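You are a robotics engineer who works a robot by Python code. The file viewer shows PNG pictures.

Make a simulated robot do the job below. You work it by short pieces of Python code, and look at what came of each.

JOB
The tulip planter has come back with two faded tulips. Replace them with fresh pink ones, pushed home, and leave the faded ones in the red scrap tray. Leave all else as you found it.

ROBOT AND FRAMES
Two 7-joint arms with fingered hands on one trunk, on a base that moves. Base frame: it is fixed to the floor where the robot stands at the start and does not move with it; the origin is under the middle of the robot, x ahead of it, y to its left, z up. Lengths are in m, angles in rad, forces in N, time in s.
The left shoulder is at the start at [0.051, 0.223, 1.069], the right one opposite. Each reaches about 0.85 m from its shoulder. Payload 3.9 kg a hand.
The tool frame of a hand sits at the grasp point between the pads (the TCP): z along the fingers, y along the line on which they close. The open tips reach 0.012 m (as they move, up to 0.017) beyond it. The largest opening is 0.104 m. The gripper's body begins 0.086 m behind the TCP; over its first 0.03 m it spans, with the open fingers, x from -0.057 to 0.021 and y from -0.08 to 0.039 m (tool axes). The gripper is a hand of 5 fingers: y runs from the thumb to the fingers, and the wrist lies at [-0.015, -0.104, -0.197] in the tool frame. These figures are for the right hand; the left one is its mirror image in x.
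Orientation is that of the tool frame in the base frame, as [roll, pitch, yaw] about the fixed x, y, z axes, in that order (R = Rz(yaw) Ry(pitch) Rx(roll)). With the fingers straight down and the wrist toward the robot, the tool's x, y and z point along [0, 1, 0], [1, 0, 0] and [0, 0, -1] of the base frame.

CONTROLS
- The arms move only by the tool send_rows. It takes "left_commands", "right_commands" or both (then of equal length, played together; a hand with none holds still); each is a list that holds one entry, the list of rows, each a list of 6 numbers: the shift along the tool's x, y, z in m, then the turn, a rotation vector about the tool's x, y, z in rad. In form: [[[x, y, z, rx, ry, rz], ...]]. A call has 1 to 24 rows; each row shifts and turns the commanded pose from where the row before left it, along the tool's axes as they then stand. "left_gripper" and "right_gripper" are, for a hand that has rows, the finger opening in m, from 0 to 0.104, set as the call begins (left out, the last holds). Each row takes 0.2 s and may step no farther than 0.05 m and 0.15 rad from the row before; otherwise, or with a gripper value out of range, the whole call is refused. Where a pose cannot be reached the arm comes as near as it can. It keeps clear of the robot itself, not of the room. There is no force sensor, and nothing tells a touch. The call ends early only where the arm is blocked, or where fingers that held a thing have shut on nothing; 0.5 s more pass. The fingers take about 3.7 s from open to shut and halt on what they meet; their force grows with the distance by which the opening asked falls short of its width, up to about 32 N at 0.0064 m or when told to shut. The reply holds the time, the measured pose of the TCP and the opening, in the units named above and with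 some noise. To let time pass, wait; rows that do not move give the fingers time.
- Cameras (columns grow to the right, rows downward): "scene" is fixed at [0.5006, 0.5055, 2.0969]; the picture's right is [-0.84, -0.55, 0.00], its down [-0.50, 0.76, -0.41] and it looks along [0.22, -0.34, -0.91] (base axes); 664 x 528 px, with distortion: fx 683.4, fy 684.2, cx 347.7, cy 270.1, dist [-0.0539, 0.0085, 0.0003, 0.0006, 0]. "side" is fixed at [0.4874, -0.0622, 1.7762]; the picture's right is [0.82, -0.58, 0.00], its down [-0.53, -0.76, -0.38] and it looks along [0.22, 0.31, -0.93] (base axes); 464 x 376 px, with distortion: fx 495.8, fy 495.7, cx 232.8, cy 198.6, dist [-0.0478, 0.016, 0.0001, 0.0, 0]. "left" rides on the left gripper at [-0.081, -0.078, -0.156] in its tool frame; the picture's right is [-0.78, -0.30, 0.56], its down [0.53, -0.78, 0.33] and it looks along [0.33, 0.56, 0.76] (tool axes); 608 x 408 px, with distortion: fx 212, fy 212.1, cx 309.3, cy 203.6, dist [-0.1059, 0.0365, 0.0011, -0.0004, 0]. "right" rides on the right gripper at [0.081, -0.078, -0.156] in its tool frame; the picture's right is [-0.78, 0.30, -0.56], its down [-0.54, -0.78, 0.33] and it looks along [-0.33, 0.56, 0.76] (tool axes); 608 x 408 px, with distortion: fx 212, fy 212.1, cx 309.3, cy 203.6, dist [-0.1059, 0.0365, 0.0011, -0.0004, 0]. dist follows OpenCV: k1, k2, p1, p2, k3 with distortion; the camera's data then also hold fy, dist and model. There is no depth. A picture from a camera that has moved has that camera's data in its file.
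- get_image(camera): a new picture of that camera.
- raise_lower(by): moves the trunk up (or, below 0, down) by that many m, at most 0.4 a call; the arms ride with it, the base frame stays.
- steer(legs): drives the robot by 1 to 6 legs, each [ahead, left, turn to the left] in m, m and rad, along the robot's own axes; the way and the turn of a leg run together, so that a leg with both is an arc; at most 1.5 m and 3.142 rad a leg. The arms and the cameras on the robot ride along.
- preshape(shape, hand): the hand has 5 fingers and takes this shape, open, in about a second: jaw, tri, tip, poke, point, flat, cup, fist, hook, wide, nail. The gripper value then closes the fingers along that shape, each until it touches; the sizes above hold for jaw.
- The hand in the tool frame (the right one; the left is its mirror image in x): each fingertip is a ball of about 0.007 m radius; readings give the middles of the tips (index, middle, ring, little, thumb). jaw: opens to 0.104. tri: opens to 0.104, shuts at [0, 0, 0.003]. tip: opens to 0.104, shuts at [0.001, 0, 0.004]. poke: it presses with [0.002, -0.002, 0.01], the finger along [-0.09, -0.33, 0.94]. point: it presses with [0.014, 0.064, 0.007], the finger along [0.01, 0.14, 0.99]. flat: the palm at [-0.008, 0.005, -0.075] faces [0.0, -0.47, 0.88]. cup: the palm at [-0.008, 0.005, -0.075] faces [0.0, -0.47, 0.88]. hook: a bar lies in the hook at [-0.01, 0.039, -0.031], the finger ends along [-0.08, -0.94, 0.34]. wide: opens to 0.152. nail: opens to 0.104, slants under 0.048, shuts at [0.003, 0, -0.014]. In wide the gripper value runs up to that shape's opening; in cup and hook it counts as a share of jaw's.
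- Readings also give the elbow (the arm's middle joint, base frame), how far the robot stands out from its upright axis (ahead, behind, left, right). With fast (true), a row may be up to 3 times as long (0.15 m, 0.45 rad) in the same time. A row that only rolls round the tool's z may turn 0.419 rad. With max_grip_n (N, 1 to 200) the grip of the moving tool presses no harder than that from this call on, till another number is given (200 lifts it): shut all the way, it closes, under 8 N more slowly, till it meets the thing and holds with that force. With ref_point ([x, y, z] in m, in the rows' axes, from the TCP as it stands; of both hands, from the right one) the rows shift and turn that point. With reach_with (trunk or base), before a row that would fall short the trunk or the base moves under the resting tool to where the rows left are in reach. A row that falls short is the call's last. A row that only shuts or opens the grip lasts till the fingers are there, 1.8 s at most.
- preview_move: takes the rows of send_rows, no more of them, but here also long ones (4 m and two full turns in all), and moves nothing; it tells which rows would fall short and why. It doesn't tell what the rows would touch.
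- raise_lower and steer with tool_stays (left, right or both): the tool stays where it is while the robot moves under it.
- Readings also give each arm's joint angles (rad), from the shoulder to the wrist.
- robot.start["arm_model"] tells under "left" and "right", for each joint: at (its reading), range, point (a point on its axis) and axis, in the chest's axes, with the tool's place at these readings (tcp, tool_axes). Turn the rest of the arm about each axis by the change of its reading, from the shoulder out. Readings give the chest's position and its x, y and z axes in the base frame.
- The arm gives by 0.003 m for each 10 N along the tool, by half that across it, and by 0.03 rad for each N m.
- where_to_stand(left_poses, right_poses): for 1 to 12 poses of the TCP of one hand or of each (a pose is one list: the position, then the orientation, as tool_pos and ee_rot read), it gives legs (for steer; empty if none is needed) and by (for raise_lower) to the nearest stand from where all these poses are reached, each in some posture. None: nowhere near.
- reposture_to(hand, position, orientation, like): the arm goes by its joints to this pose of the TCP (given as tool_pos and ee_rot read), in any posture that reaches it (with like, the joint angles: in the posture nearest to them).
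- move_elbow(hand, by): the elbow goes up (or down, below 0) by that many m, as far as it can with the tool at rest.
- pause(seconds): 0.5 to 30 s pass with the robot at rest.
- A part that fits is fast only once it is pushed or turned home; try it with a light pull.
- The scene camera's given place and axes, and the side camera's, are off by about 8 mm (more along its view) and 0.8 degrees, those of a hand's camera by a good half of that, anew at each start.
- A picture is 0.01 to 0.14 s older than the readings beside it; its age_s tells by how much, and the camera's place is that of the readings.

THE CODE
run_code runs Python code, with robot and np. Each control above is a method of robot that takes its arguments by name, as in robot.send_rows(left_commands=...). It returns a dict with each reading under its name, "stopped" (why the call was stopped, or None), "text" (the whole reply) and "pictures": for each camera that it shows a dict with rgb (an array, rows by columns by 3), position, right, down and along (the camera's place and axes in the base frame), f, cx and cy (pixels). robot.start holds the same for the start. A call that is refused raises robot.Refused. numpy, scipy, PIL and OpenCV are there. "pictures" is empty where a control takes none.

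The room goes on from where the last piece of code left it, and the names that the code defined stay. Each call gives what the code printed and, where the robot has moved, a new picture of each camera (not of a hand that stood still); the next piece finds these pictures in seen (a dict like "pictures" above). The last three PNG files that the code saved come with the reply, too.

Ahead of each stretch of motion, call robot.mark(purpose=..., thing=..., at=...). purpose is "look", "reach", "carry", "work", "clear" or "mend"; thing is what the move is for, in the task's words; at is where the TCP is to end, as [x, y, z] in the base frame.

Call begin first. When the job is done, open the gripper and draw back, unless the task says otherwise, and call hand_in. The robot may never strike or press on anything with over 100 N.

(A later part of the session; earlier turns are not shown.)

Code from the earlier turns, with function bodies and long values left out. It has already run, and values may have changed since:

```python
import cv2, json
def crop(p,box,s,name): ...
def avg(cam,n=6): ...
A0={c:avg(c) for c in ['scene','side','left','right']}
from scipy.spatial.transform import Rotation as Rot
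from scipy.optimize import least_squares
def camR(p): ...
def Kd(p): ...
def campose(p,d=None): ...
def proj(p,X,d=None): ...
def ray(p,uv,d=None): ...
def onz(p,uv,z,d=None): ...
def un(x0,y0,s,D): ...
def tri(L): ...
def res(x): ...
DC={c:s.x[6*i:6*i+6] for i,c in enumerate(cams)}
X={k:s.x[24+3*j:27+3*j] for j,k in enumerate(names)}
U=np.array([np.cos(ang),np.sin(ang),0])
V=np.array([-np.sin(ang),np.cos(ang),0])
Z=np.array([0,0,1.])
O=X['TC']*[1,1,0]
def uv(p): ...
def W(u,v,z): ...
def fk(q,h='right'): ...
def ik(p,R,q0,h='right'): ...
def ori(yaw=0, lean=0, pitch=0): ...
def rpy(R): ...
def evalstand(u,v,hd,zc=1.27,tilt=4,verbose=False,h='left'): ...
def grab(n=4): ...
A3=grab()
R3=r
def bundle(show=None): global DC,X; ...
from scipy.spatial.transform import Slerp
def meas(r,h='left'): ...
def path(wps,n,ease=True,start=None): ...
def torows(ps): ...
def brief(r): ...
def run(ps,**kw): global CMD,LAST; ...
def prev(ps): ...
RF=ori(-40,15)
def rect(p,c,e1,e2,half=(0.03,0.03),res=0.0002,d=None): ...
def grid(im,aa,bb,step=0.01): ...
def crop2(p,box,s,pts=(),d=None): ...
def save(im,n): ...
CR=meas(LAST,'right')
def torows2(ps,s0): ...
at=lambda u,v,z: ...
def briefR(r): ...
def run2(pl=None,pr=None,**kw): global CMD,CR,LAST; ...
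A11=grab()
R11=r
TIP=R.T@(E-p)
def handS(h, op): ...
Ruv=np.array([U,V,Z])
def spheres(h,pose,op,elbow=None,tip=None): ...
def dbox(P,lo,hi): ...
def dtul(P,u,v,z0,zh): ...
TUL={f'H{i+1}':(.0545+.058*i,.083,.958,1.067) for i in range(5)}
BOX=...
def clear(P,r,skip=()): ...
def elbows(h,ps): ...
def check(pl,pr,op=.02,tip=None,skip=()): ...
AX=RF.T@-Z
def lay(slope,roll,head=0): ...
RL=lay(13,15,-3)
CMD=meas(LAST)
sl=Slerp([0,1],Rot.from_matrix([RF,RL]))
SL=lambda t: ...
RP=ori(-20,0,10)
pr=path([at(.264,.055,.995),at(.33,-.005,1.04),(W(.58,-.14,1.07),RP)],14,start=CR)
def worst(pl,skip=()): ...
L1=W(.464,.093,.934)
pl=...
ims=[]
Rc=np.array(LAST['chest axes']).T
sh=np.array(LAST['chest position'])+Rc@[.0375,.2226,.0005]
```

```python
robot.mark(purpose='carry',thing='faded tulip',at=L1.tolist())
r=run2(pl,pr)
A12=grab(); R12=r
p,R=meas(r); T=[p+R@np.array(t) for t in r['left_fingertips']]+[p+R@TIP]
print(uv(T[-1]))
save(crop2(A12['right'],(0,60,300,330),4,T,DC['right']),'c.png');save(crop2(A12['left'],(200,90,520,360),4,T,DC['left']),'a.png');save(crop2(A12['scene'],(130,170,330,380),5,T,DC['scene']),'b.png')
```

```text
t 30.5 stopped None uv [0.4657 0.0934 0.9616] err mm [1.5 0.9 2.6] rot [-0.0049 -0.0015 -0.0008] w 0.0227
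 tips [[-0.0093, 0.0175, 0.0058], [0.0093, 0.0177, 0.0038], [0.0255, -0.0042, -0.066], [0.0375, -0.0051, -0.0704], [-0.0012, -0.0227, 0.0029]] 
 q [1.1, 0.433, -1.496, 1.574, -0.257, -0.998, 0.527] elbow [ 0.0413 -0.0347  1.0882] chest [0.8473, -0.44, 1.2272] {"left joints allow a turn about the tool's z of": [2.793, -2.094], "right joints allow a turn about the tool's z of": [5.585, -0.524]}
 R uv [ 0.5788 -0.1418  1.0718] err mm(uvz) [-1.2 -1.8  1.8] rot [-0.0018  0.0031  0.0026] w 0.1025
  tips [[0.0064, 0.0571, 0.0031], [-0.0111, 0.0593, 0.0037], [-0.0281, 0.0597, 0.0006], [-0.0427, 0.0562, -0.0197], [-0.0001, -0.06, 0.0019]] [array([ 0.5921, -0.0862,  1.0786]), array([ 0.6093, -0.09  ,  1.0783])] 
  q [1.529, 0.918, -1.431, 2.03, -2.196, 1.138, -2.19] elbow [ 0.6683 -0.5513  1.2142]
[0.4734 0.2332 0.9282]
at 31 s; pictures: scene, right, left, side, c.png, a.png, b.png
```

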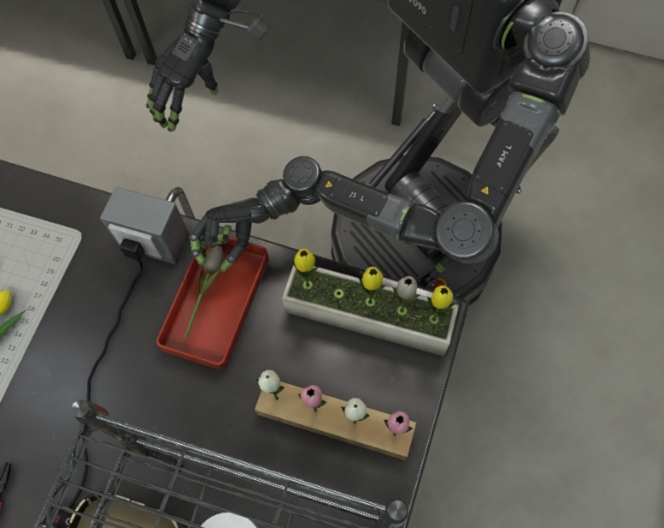

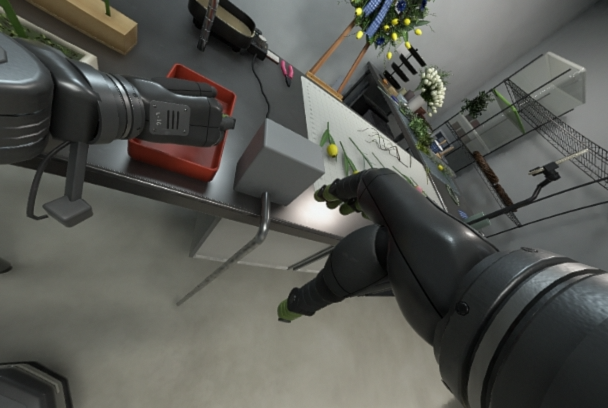

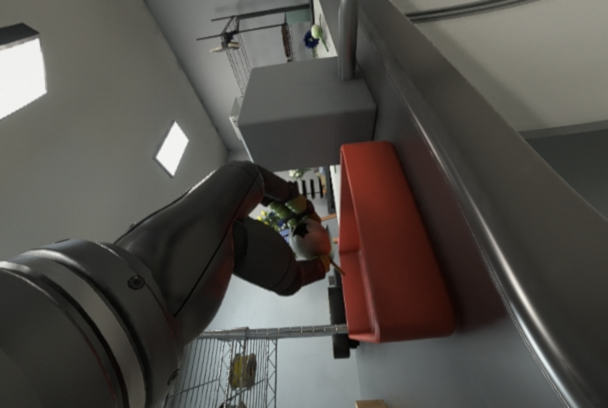

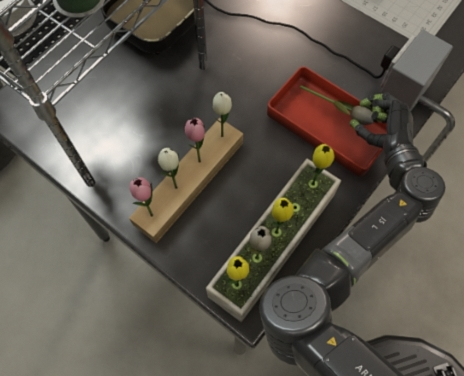

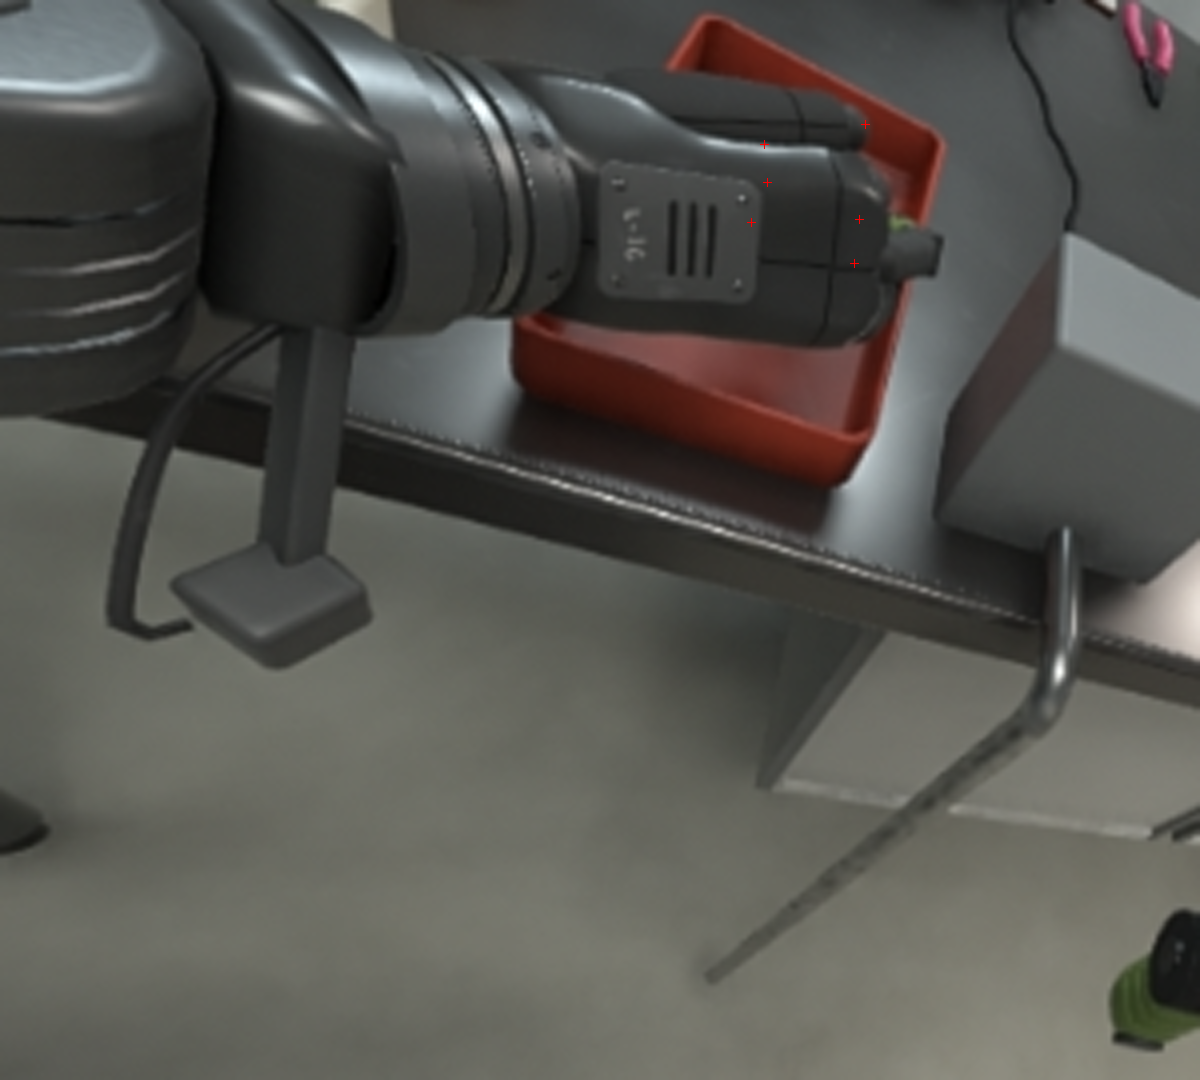

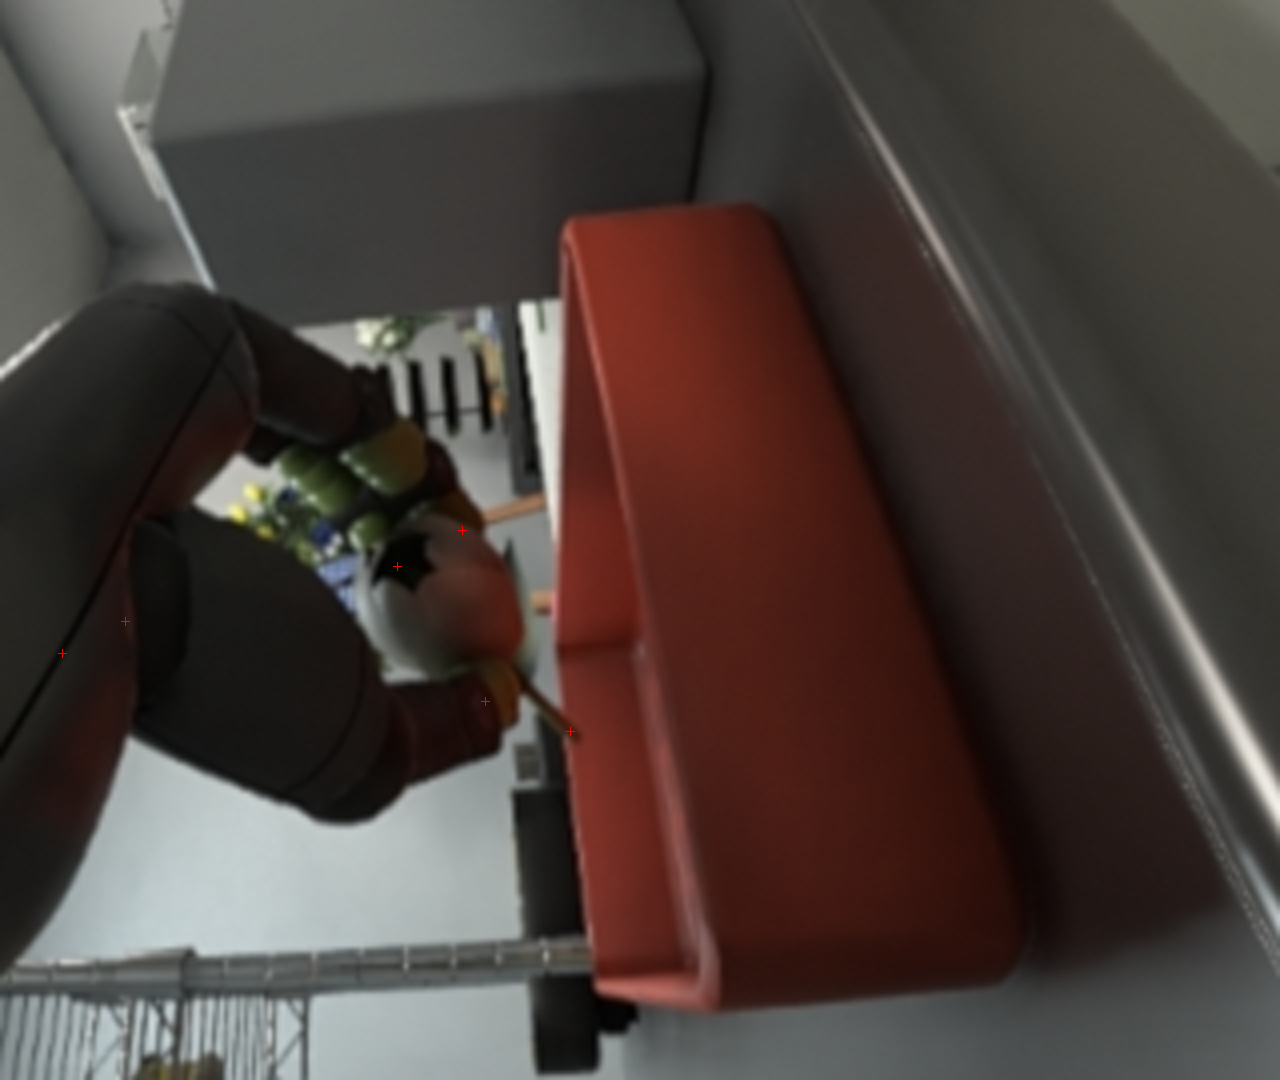

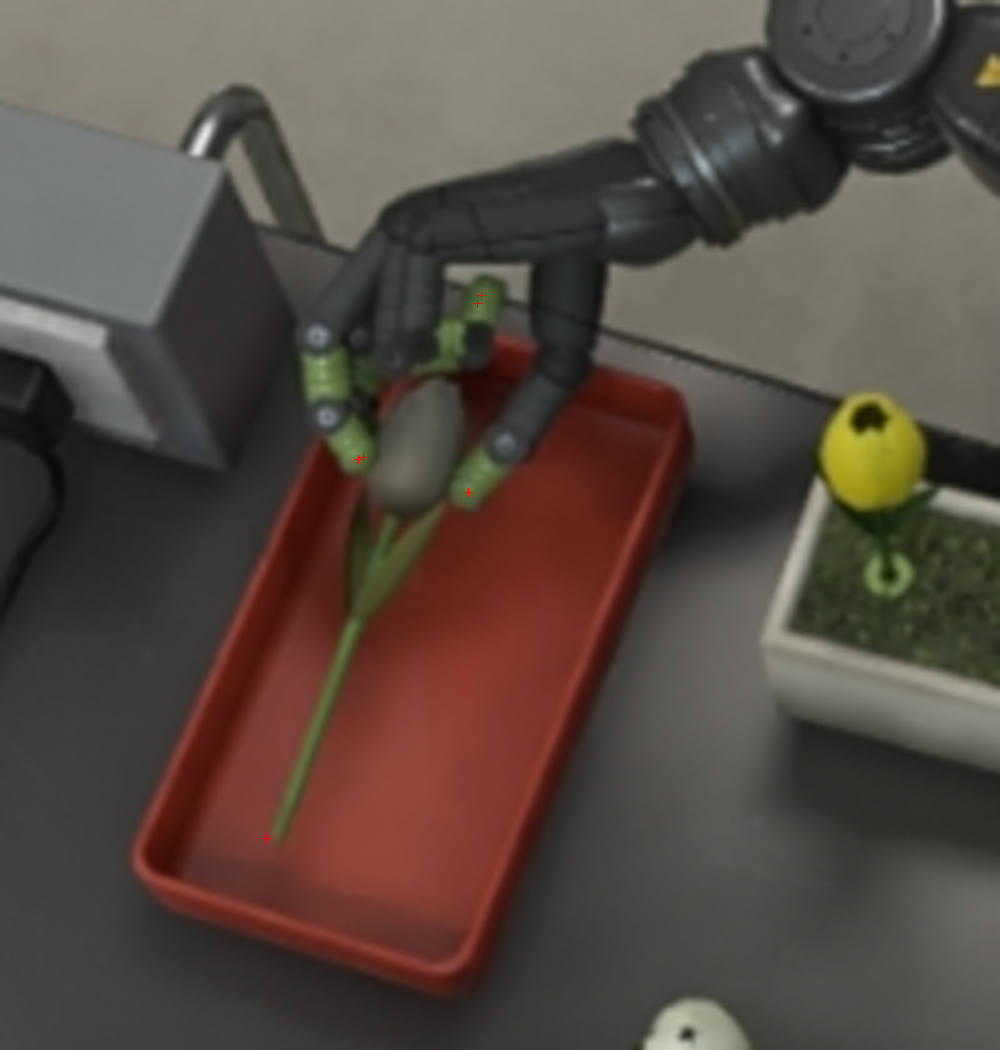

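```python
CMD=meas(LAST); L1=W(.459,.095,.931)
robot.mark(purpose='carry',thing='faded tulip',at=L1.tolist())
r=run2(path([(L1,RL)],5))
robot.mark(purpose='clear',thing='faded tulip',at=L1.tolist())
r=run2([CMD],left_gripper=0.046)
A13=grab(); R13=r
save(crop2(A13['left'],(200,90,520,360),4),'a.png');save(crop2(A13['scene'],(130,170,330,380),5),'b.png')
```

```text
t 31.9 stopped None uv [0.4585 0.0952 0.9289] err mm [-0.6  0.  -2.1] rot [ 0.0007  0.0042 -0.0009] w 0.0227
 tips [[-0.0093, 0.0175, 0.0058], [0.0093, 0.0177, 0.0038], [0.0255, -0.0042, -0.066], [0.0375, -0.0051, -0.0704], [-0.0012, -0.0227, 0.0029]] 
 q [1.04, 0.429, -1.503, 1.527, -0.346, -0.963, 0.576] elbow [ 0.0373 -0.0404  1.0719] chest [0.8473, -0.44, 1.2272] {"left joints allow a turn about the tool's z of": [2.793, -1.92]}
 R uv [ 0.5787 -0.1418  1.0717] err mm(uvz) [-1.3 -1.8  1.7] rot [-0.0018  0.0031  0.0026] w 0.1025
  tips [[0.0064, 0.0571, 0.0031], [-0.0111, 0.0593, 0.0037], [-0.0281, 0.0597, 0.0006], [-0.0427, 0.0562, -0.0197], [-0.0001, -0.06, 0.0019]] [array([ 0.592 , -0.0862,  1.0785]), array([ 0.6092, -0.09  ,  1.0782])] 
  q [1.529, 0.918, -1.431, 2.03, -2.196, 1.138, -2.19] elbow [ 0.6683 -0.5513  1.2142]
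t 33.4 stopped None uv [0.4584 0.0952 0.9291] err mm [-0.7  0.  -1.9] rot [ 0.0007  0.0042 -0.0009] w 0.0467
 tips [[-0.0084, 0.0304, 0.0047], [0.0088, 0.0303, 0.0041], [0.0257, -0.0055, -0.0564], [0.0371, -0.0074, -0.0628], [0.0004, -0.0317, 0.0029]] 
 q [1.04, 0.429, -1.503, 1.527, -0.344, -0.963, 0.576] elbow [ 0.0373 -0.0404  1.0719] chest [0.8474, -0.4401, 1.2272] {"left joints allow a turn about the tool's z of": [2.793, -1.92]}
 R uv [ 0.5787 -0.1418  1.0717] err mm(uvz) [-1.3 -1.8  1.7] rot [-0.0018  0.0031  0.0026] w 0.1025
  tips [[0.0064, 0.0571, 0.0031], [-0.0111, 0.0593, 0.0037], [-0.0281, 0.0597, 0.0006], [-0.0427, 0.0562, -0.0197], [-0.0001, -0.06, 0.0019]] [array([ 0.592 , -0.0862,  1.0785]), array([ 0.6092, -0.09  ,  1.0782])] 
  q [1.529, 0.918, -1.431, 2.03, -2.196, 1.138, -2.19] elbow [ 0.6683 -0.5513  1.2142]
at 34 s; pictures: scene, left, side, a.png, b.png
```

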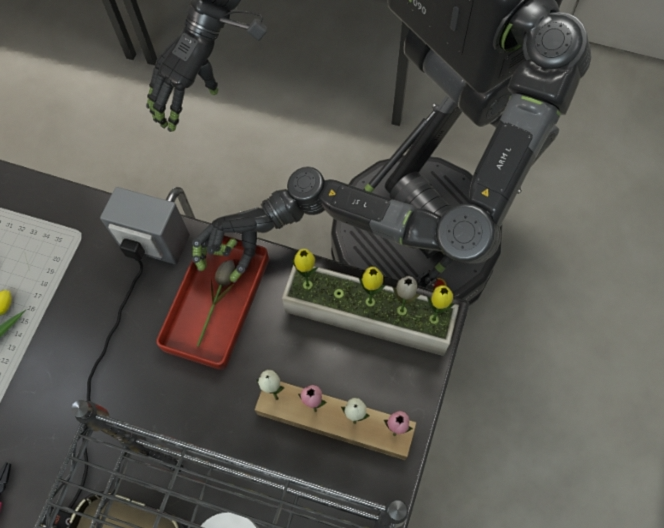

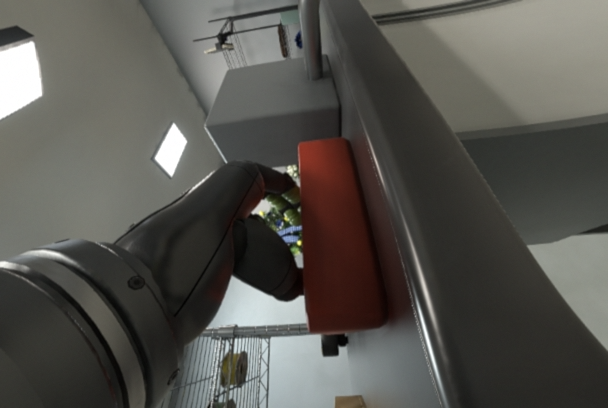

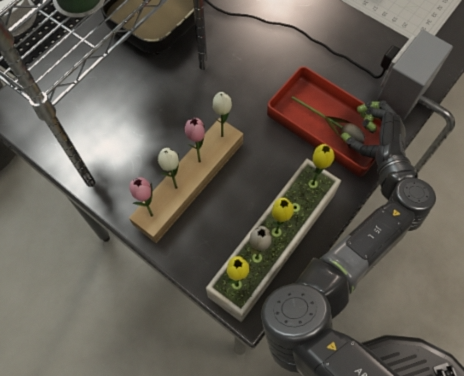

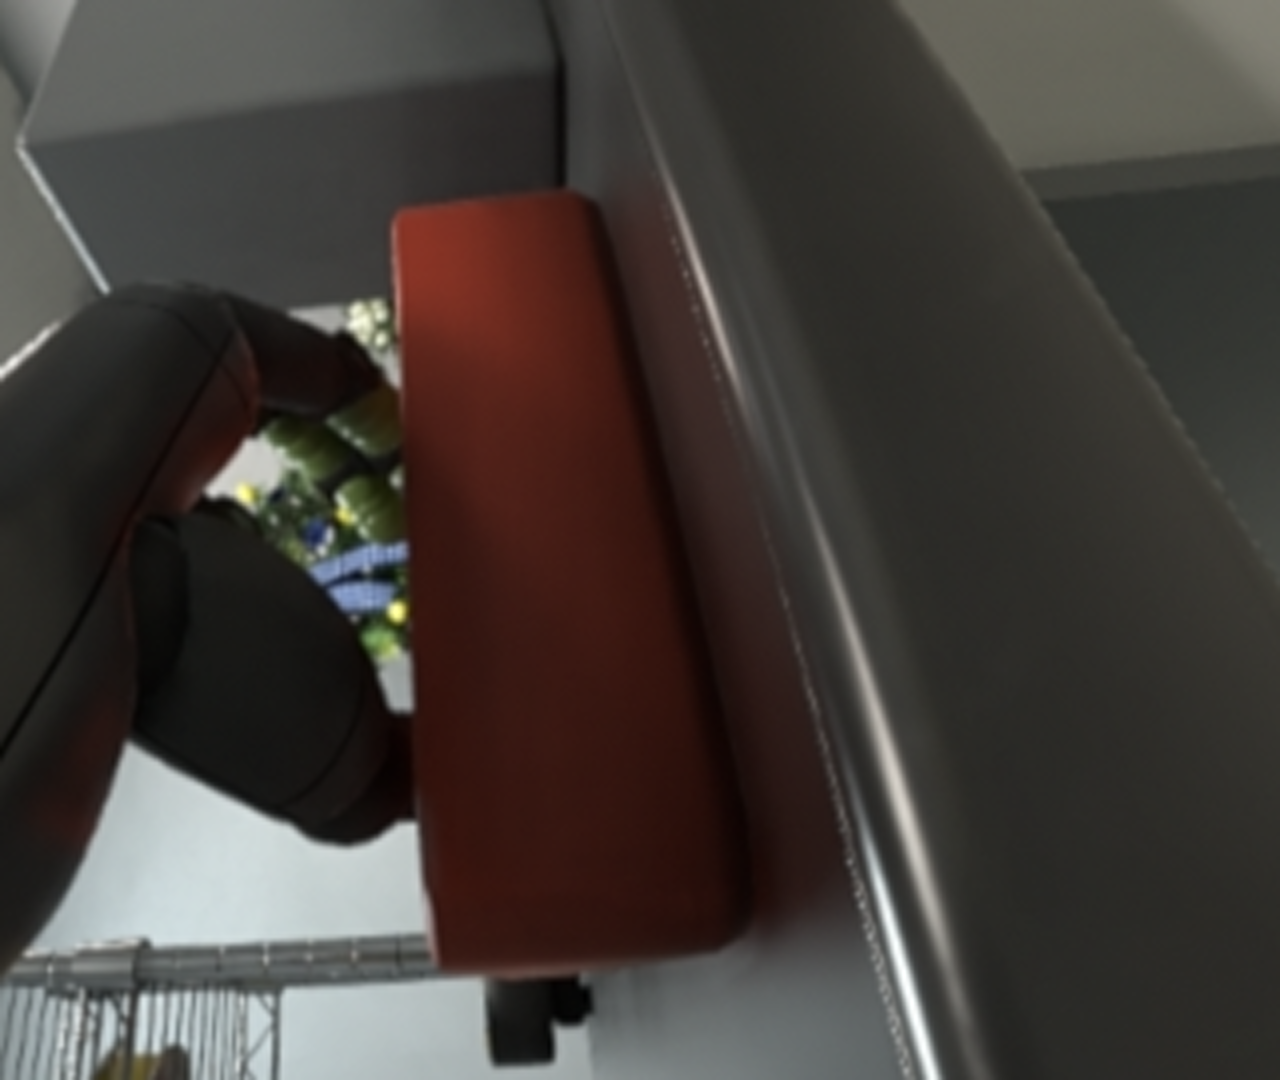

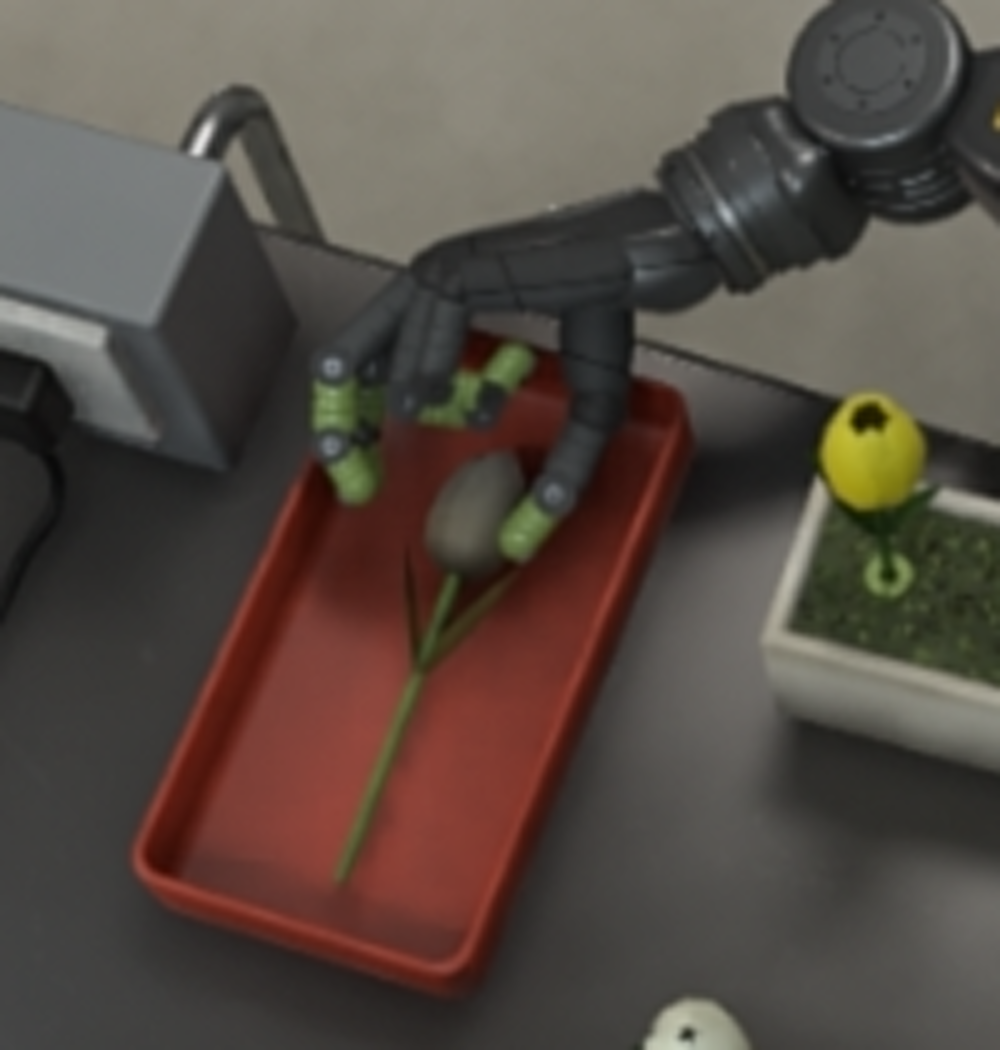

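```python
from scipy.special import erf
def ringfit(p,S,d,stem=True,ret=False):
    # fit the light ring on the socket's plane; returns the centre pixel
    c0=proj(p,S,d); cam=campose(p,d)[0]
    e=max(np.linalg.norm(proj(p,S+0.013*k,d)-c0) for k in(U,V,-U,-V)); n=int(e*1.3)+2
    xs,ys=np.meshgrid(np.arange(int(c0[0])-n,int(c0[0])+n+1),np.arange(int(c0[1])-n,int(c0[1])+n+1)); xs=xs.ravel(); ys=ys.ravel()
    H,Wd=p['rgb'].shape[:2]; ok=(xs>=0)&(ys>=0)&(xs<Wd)&(ys<H); xs=xs[ok]; ys=ys[ok]
    Q=np.array([onz(p,(x,y),S[2],d) for x,y in zip(xs,ys)])-S; g=p['rgb'][ys,xs].astype(float)@[.4,.6,0]
    w=(S-cam)[:2]; w/=np.linalg.norm(w); x=np.array([0,0,8.2,3.3,np.percentile(g,30),np.percentile(g,95),1.0,20]); Q=Q[:,:2]*1000
    for it in range(3):
        D=Q-x[:2]; m=np.hypot(*D.T)<11.5
        if stem: m&=~((D@w>0)&(abs(D@[w[1],-w[0]])<4.0))
        def f(x):
            r=np.hypot(*(Q[m]-x[:2]).T); a=.5+.5*erf((x[2]-r)/x[6]); b=.5+.5*erf((x[3]-r)/x[6])
            return x[4]+(x[5]-x[4])*a+(x[7]-x[5])*b-g[m]
        x=least_squares(f,x,loss='soft_l1',f_scale=8).x
    C=S+np.r_[x[:2]/1000,0]
    return (C,x) if ret else proj(p,C,d)
for cam in('scene','side'):
    for k in('S1','S2','S3','S4','S5'):
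        if cam=='side' and k in('S4','S5'): continue
        a,xa=ringfit(A0[cam],X[k],DC[cam],ret=True); b,xb=ringfit(A13[cam],X[k],DC[cam],ret=True); print(cam,k,uv(a),uv(b),xb[2:4])
c2=W(.1128,.0829,1.0625); G2=c2-RF@[0,0.0,0.0035]
CMD=meas(LAST); CR=meas(LAST,'right')
pl=path([(W(.456,.095,.99),SL(.98)),(W(.42,.095,1.09),SL(.78)),(W(.31,.095,1.15),SL(.42)),(W(.17,.087,1.15),SL(.08)),(G2+[0,0,.055],RF)],20)
pr=[CR]*6+path([(W(.42,-.10,1.02),ori(-10,3,14)),at(.20,.015,1.0),at(.15,.056,.987),at(.147,.063,.974)],18,start=CR)
check(pl,pr,op=.036,skip=('H4',))
print(robot.preview_move(left_commands=[torows2(pl+[pl[-1]]*4,CMD)],right_commands=[torows2(pr,CR)])['text'])
```

```text
scene S1 [0.0561 0.0827 0.9587] [0.0541 0.0819 0.9587] [  8.3643 -45.5916]
scene S2 [0.1143 0.0825 0.9584] [0.1123 0.0822 0.9584] [  8.5861 -11.101 ]
scene S3 [0.1724 0.0825 0.9588] [0.1704 0.0826 0.9588] [8.2153 3.6416]
scene S4 [0.2303 0.0823 0.9588] [0.2282 0.0835 0.9588] [8.4344 2.9256]
scene S5 [0.2887 0.082  0.9588] [0.2867 0.0837 0.9588] [8.3606 3.4765]
side S1 [0.0565 0.0831 0.9587] [0.0545 0.082  0.9587] [7.8337 3.2067]
side S2 [0.1147 0.0831 0.9584] [0.1126 0.0827 0.9584] [8.2301 3.258 ]
side S3 [0.1725 0.0829 0.9588] [0.1705 0.0831 0.9588] [8.2405 2.9919]
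0 L [(11, 'w2', 0), (16, 'w1', 14), (18, 'w3', 14)] R [(113, 'box', 0), (130, 'cond', 0)] LR 169 [7, 0]
1 L [(31, 'w1', 12), (33, 'box', 5), (34, 'w2', 0)] R [(113, 'box', 0), (130, 'cond', 0)] LR 160 [7, 0]
2 L [(36, 'box', 4), (58, 'w1', 12), (60, 'planter', 28)] R [(113, 'box', 0), (130, 'cond', 0)] LR 149 [6, 0]
3 L [(50, 'H1', 28), (53, 'box', 2), (60, 'planter', 28)] R [(113, 'box', 0), (130, 'cond', 0)] LR 140 [21, 23]
4 L [(30, 'H1', 28), (53, 'H2', 27), (69, 'H3', 26)] R [(113, 'box', 0), (130, 'cond', 0)] LR 133 [21, 23]
5 L [(26, 'H1', 28), (55, 'H2', 27), (68, 'H5', 13)] R [(113, 'box', 0), (130, 'cond', 0)] LR 137 [21, 23]
6 L [(45, 'H1', 28), (58, 'H5', 13), (73, 'H2', 27)] R [(109, 'box', 0), (126, 'cond', 1)] LR 120 [23, 23]
7 L [(46, 'H5', 12), (72, 'H1', 28), (98, 'H2', 27)] R [(101, 'box', 0), (120, 'cond', 1)] LR 105 [23, 23]
8 L [(35, 'H5', 12), (99, 'H1', 28), (122, 'H2', 27)] R [(92, 'box', 0), (119, 'cond', 1)] LR 98 [23, 23]
9 L [(30, 'H5', 12), (122, 'H1', 28), (122, 'H3', 12)] R [(90, 'box', 10), (121, 'cond', 10)] LR 106 [23, 23]
10 L [(31, 'H5', 12), (103, 'H3', 12), (138, 'H1', 27)] R [(89, 'box', 10), (128, 'w3', 0)] LR 121 [23, 23]
11 L [(37, 'H5', 12), (83, 'H3', 12), (135, 'H2', 12)] R [(98, 'box', 10), (118, 'w3', 0)] LR 137 [23, 23]
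12 L [(51, 'H5', 12), (64, 'H3', 12), (113, 'H2', 12)] R [(109, 'w3', 0), (110, 'w1', 0)] LR 153 [23, 23]
13 L [(49, 'H3', 12), (52, 'H5', 0), (91, 'H2', 12)] R [(101, 'planter', 0), (102, 'w1', 0)] LR 169 [23, 23]
14 L [(40, 'H3', 12), (60, 'H5', 0), (71, 'H2', 12)] R [(81, 'planter', 0), (96, 'H5', 4)] LR 176 [0, 4]
15 L [(42, 'H3', 12), (55, 'H2', 12), (76, 'H5', 0)] R [(71, 'planter', 0), (79, 'H5', 4)] LR 171 [0, 4]
16 L [(44, 'H2', 12), (47, 'H3', 1), (76, 'H1', 12)] R [(63, 'planter', 0), (68, 'H5', 5)] LR 164 [0, 4]
17 L [(32, 'H2', 12), (34, 'H3', 0), (54, 'H1', 12)] R [(55, 'planter', 0), (63, 'H5', 10)] LR 150 [0, 4]
18 L [(27, 'H2', 12), (28, 'H3', 0), (39, 'H1', 12)] R [(46, 'planter', 0), (62, 'H5', 10)] LR 134 [0, 4]
19 L [(25, 'H2', 1), (27, 'H3', 0), (32, 'H1', 12)] R [(37, 'planter', 0), (52, 'H3', 4)] LR 118 [12, 4]
20 L [(25, 'H2', 1), (27, 'H3', 0), (32, 'H1', 12)] R [(24, 'planter', 0), (31, 'H3', 5)] LR 93 [12, 6]
21 L [(25, 'H2', 1), (27, 'H3', 0), (32, 'H1', 12)] R [(17, 'planter', 0), (18, 'H3', 10)] LR 79 [12, 6]
22 L [(25, 'H2', 1), (27, 'H3', 0), (32, 'H1', 12)] R [(9, 'H3', 10), (9, 'planter', 0)] LR 79 [12, 6]
23 L [(25, 'H2', 1), (27, 'H3', 0), (32, 'H1', 12)] R [(1, 'planter', 0), (5, 'H3', 10)] LR 84 [12, 6]
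every row is in reach
left fingertips at the last pose, as now bent (base frame): [[0.676, 0.117, 1.118], [0.661, 0.124, 1.113], [0.618, 0.103, 1.167], [0.605, 0.106, 1.169], [0.645, 0.064, 1.116]]
right fingertips at the last pose, as now bent (base frame): [[0.689, 0.082, 0.972], [0.705, 0.089, 0.974], [0.722, 0.092, 0.979], [0.737, 0.088, 0.998], [0.727, -0.024, 0.94]]
at 34 s; pictures: scene, side
```

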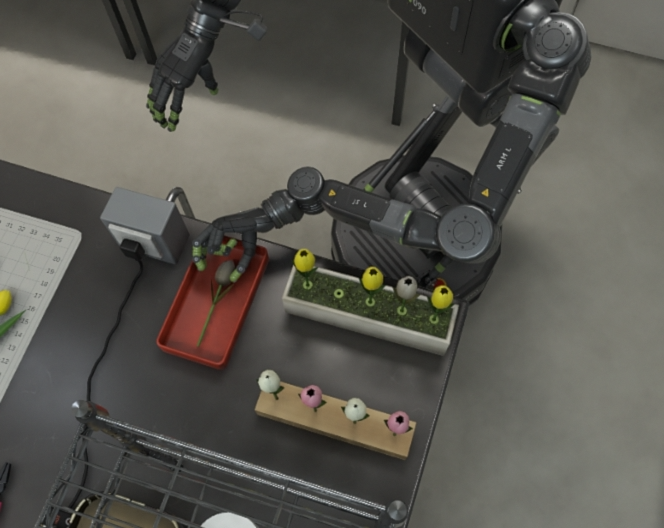

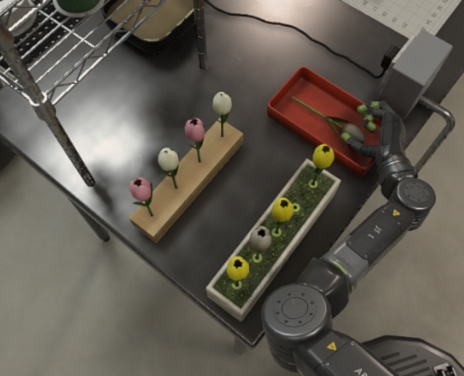

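```python
pr=[CR]*6+path([(W(.42,-.10,1.02),ori(-10,3,14)),at(.20,.015,1.0),at(.15,.054,.988),at(.146,.0605,.976)],18,start=CR)
robot.mark(purpose='reach',thing='faded tulip',at=G2.tolist())
r=run2(pl,pr,left_gripper=0.056)
A14=grab(); R14=r
SB={k:W(u,v,.9588) for k,u,v in(('S1',.0543,.082),('S2',.1125,.0825),('S3',.1705,.083),('S4',.2283,.0836),('S5',.2866,.084))}
for k in('S1','S2','S3'): print(k,uv(ringfit(A14['left'],SB[k],DC['left'],ret=True)[0]))
save(crop2(A14['left'],(250,140,450,380),5,list(SB.values())+[SB[k]+[0,0,.108] for k in SB],DC['left']),'a.png')
```

```text
t 39.6 stopped None uv [0.1126 0.0824 1.1197] err mm [ 0.8 -0.8 -1.2] rot [ 0.0058 -0.0027 -0.0016] w 0.0544
 tips [[-0.0085, 0.0348, 0.0036], [0.009, 0.0349, 0.0035], [0.0255, -0.0073, -0.0548], [0.0359, -0.0071, -0.0614], [0.0003, -0.0365, 0.0029]] 
 q [1.054, 1.477, -0.744, 2.009, 1.574, -1.173, 0.536] elbow [-0.2555 -0.0952  1.216 ] chest [0.8433, -0.4404, 1.2254] {"left joints allow a turn about the tool's z of": [3.142, -2.793], "right joints allow a turn about the tool's z of": [0.349, -1.047]}
 R uv [0.145  0.0057 0.9607] err mm(uvz) [ 1.8  2.2 -1.2] rot [-0.0022 -0.0001 -0.0049] w 0.1025
  tips [[0.0064, 0.0571, 0.0031], [-0.0111, 0.0593, 0.0037], [-0.0281, 0.0597, 0.0006], [-0.0427, 0.0562, -0.0197], [-0.0001, -0.06, 0.0019]] [array([0.1392, 0.0614, 0.9738]), array([0.1567, 0.0632, 0.9753])] 
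  q [1.299, -0.29, -1.686, 1.534, -2.78, 1.337, -1.791] elbow [ 0.4214 -0.2749  1.1419]
S1 [0.0535 0.0813 0.9588]
S2 [0.1115 0.082  0.9588]
S3 [0.17   0.083  0.9588]
at 40 s; pictures: scene, right, left, side, a.png
```

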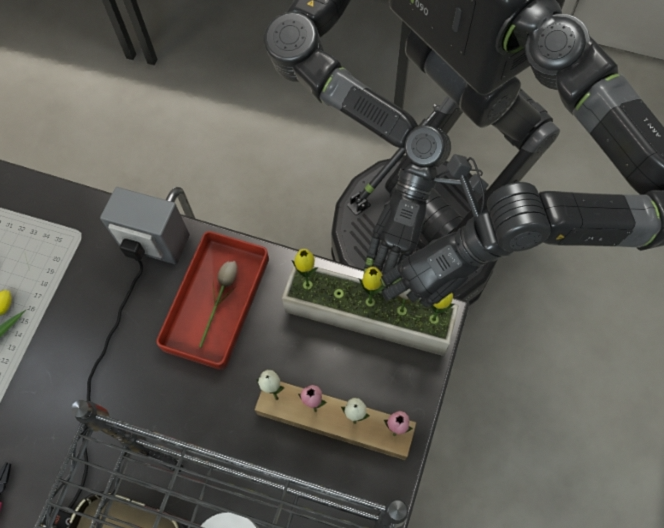

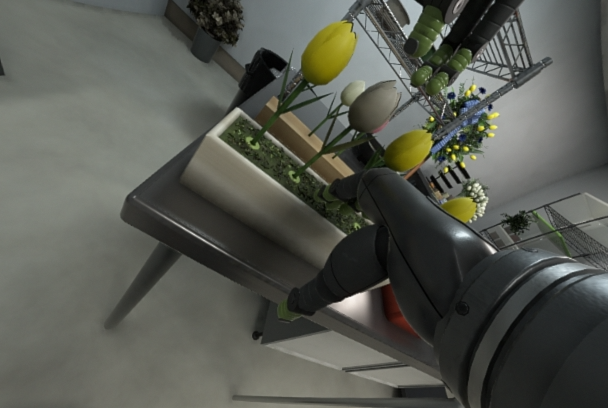

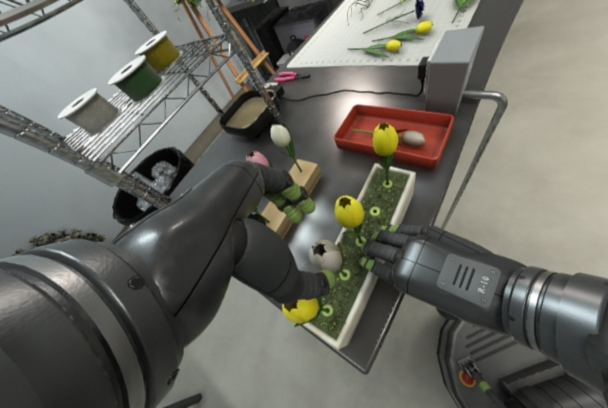

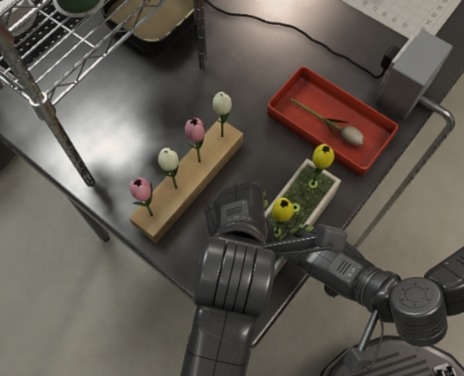

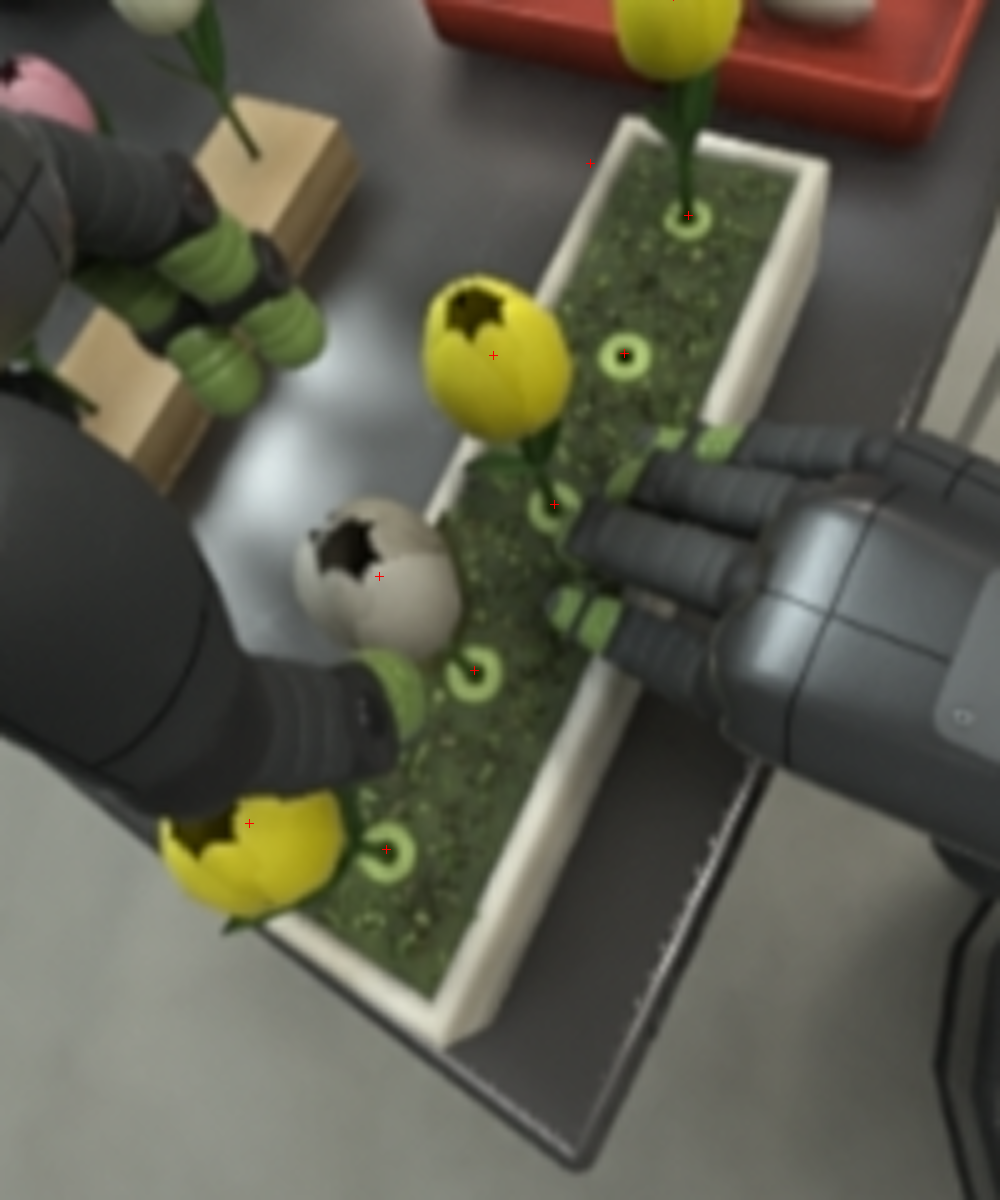

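```python
CMD=meas(LAST); CR=meas(LAST,'right')
c2=W(.1122,.0824,1.0625); G2=c2-RF@[0,0.0,0.0035]
robot.mark(purpose='reach',thing='faded tulip',at=G2.tolist())
r=run2(path([(G2+[0,0,.035],RF),(G2,RF)],6),path([at(.147,.0625,.960)],5,start=CR))
assert r['stopped'] is None
r=run2([CMD],left_gripper=0.0,max_grip_n=15)
assert 0.02<r['left_grip_width']<0.03
dz=meas(r,'right')[0][2]-CR[0][2]; print('right give',dz); assert dz>0.002
robot.mark(purpose='work',thing='faded tulip',at=(G2+[0,0,0.058]).tolist())
r=run2([(G2+[0,0,z],RF) for z in(.001,.003,.006,.010,.015,.02)])
A15=grab(); R15=r
save(crop2(A15['right'],(150,20,470,280),4),'c.png')
```

```text
t 41.3 stopped None uv [0.1084 0.0822 1.0649] err mm [-2.7 -1.7 -1. ] rot [-0.0057 -0.0021 -0.0015] w 0.0544
 tips [[-0.0085, 0.0348, 0.0036], [0.009, 0.0349, 0.0035], [0.0255, -0.0073, -0.0548], [0.0359, -0.0071, -0.0614], [0.0003, -0.0365, 0.0029]] 
 q [0.939, 1.518, -0.817, 2.026, 1.529, -1.002, 0.52] elbow [-0.2668 -0.1054  1.2182] chest [0.8435, -0.4399, 1.2263] {"left joints allow a turn about the tool's z of": [3.142, -2.618], "right joints allow a turn about the tool's z of": [0.349, -1.047]}
 R uv [0.1443 0.004  0.9478] err mm(uvz) [ 0.1 -1.5  1.9] rot [0.0141 0.0044 0.0035] w 0.1037
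  tips [[0.0059, 0.0589, 0.0025], [-0.0117, 0.06, 0.0041], [-0.0281, 0.0597, 0.0006], [-0.0427, 0.0562, -0.0197], [0.0, -0.0591, 0.0022]] [array([0.1385, 0.061 , 0.963 ]), array([0.1561, 0.0621, 0.9633])] 
  q [1.279, -0.29, -1.717, 1.524, -2.815, 1.316, -1.768] elbow [ 0.4212 -0.277   1.1306]
t 43.5 stopped None uv [0.1089 0.0825 1.0647] err mm [-2.3 -1.2 -1.2] rot [-0.0057 -0.0021 -0.0025] w 0.0245
 tips [[-0.0092, 0.0201, 0.0045], [0.0085, 0.0193, 0.004], [0.025, -0.0065, -0.0605], [0.036, -0.0066, -0.0659], [-0.0001, -0.0202, 0.003]] 
 q [0.939, 1.517, -0.817, 2.026, 1.527, -1.002, 0.522] elbow [-0.2668 -0.1054  1.2182] chest [0.8435, -0.4394, 1.2263] {"left joints allow a turn about the tool's z of": [3.142, -2.618]}
 R uv [0.144  0.0048 0.9479] err mm(uvz) [-0.2 -0.8  2. ] rot [ 0.0171  0.001  -0.0003] w 0.1022
  tips [[0.0059, 0.0589, 0.0025], [-0.0114, 0.0597, 0.0036], [-0.0281, 0.0597, 0.0006], [-0.0427, 0.0562, -0.0197], [0.0, -0.0591, 0.0022]] [array([0.1383, 0.0617, 0.9632]), array([0.1557, 0.0623, 0.9639])] 
  q [1.281, -0.291, -1.717, 1.522, -2.817, 1.316, -1.768] elbow [ 0.4182 -0.2763  1.1344]
right give 0.002002287050989038
t 45.2 stopped None uv [0.109  0.0828 1.0848] err mm [-2.3 -0.9 -1.1] rot [-0.0057 -0.0021 -0.0015] w 0.0239
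 tips [[-0.0092, 0.0201, 0.0045], [0.0085, 0.0193, 0.004], [0.0248, -0.0052, -0.0642], [0.0361, -0.0065, -0.0699], [-0.0001, -0.0202, 0.003]] 
 q [0.974, 1.508, -0.78, 2.021, 1.553, -1.068, 0.524] elbow [-0.2655 -0.1021  1.2174] chest [0.8433, -0.4394, 1.2263] {"left joints allow a turn about the tool's z of": [3.142, -2.793]}
 R uv [0.1445 0.0046 0.95  ] err mm(uvz) [ 0.3 -0.9  4.1] rot [0.0181 0.0013 0.0018] w 0.1005
  tips [[0.0065, 0.0557, 0.0027], [-0.0109, 0.0572, 0.0038], [-0.0281, 0.0597, 0.0006], [-0.0427, 0.0562, -0.0197], [0.0, -0.0591, 0.0022]] [array([0.1381, 0.0586, 0.9641]), array([0.1555, 0.0599, 0.965 ])] 
  q [1.281, -0.291, -1.717, 1.522, -2.817, 1.314, -1.768] elbow [ 0.4182 -0.2763  1.1344]
at 45 s; pictures: scene, right, left, side, c.png
```

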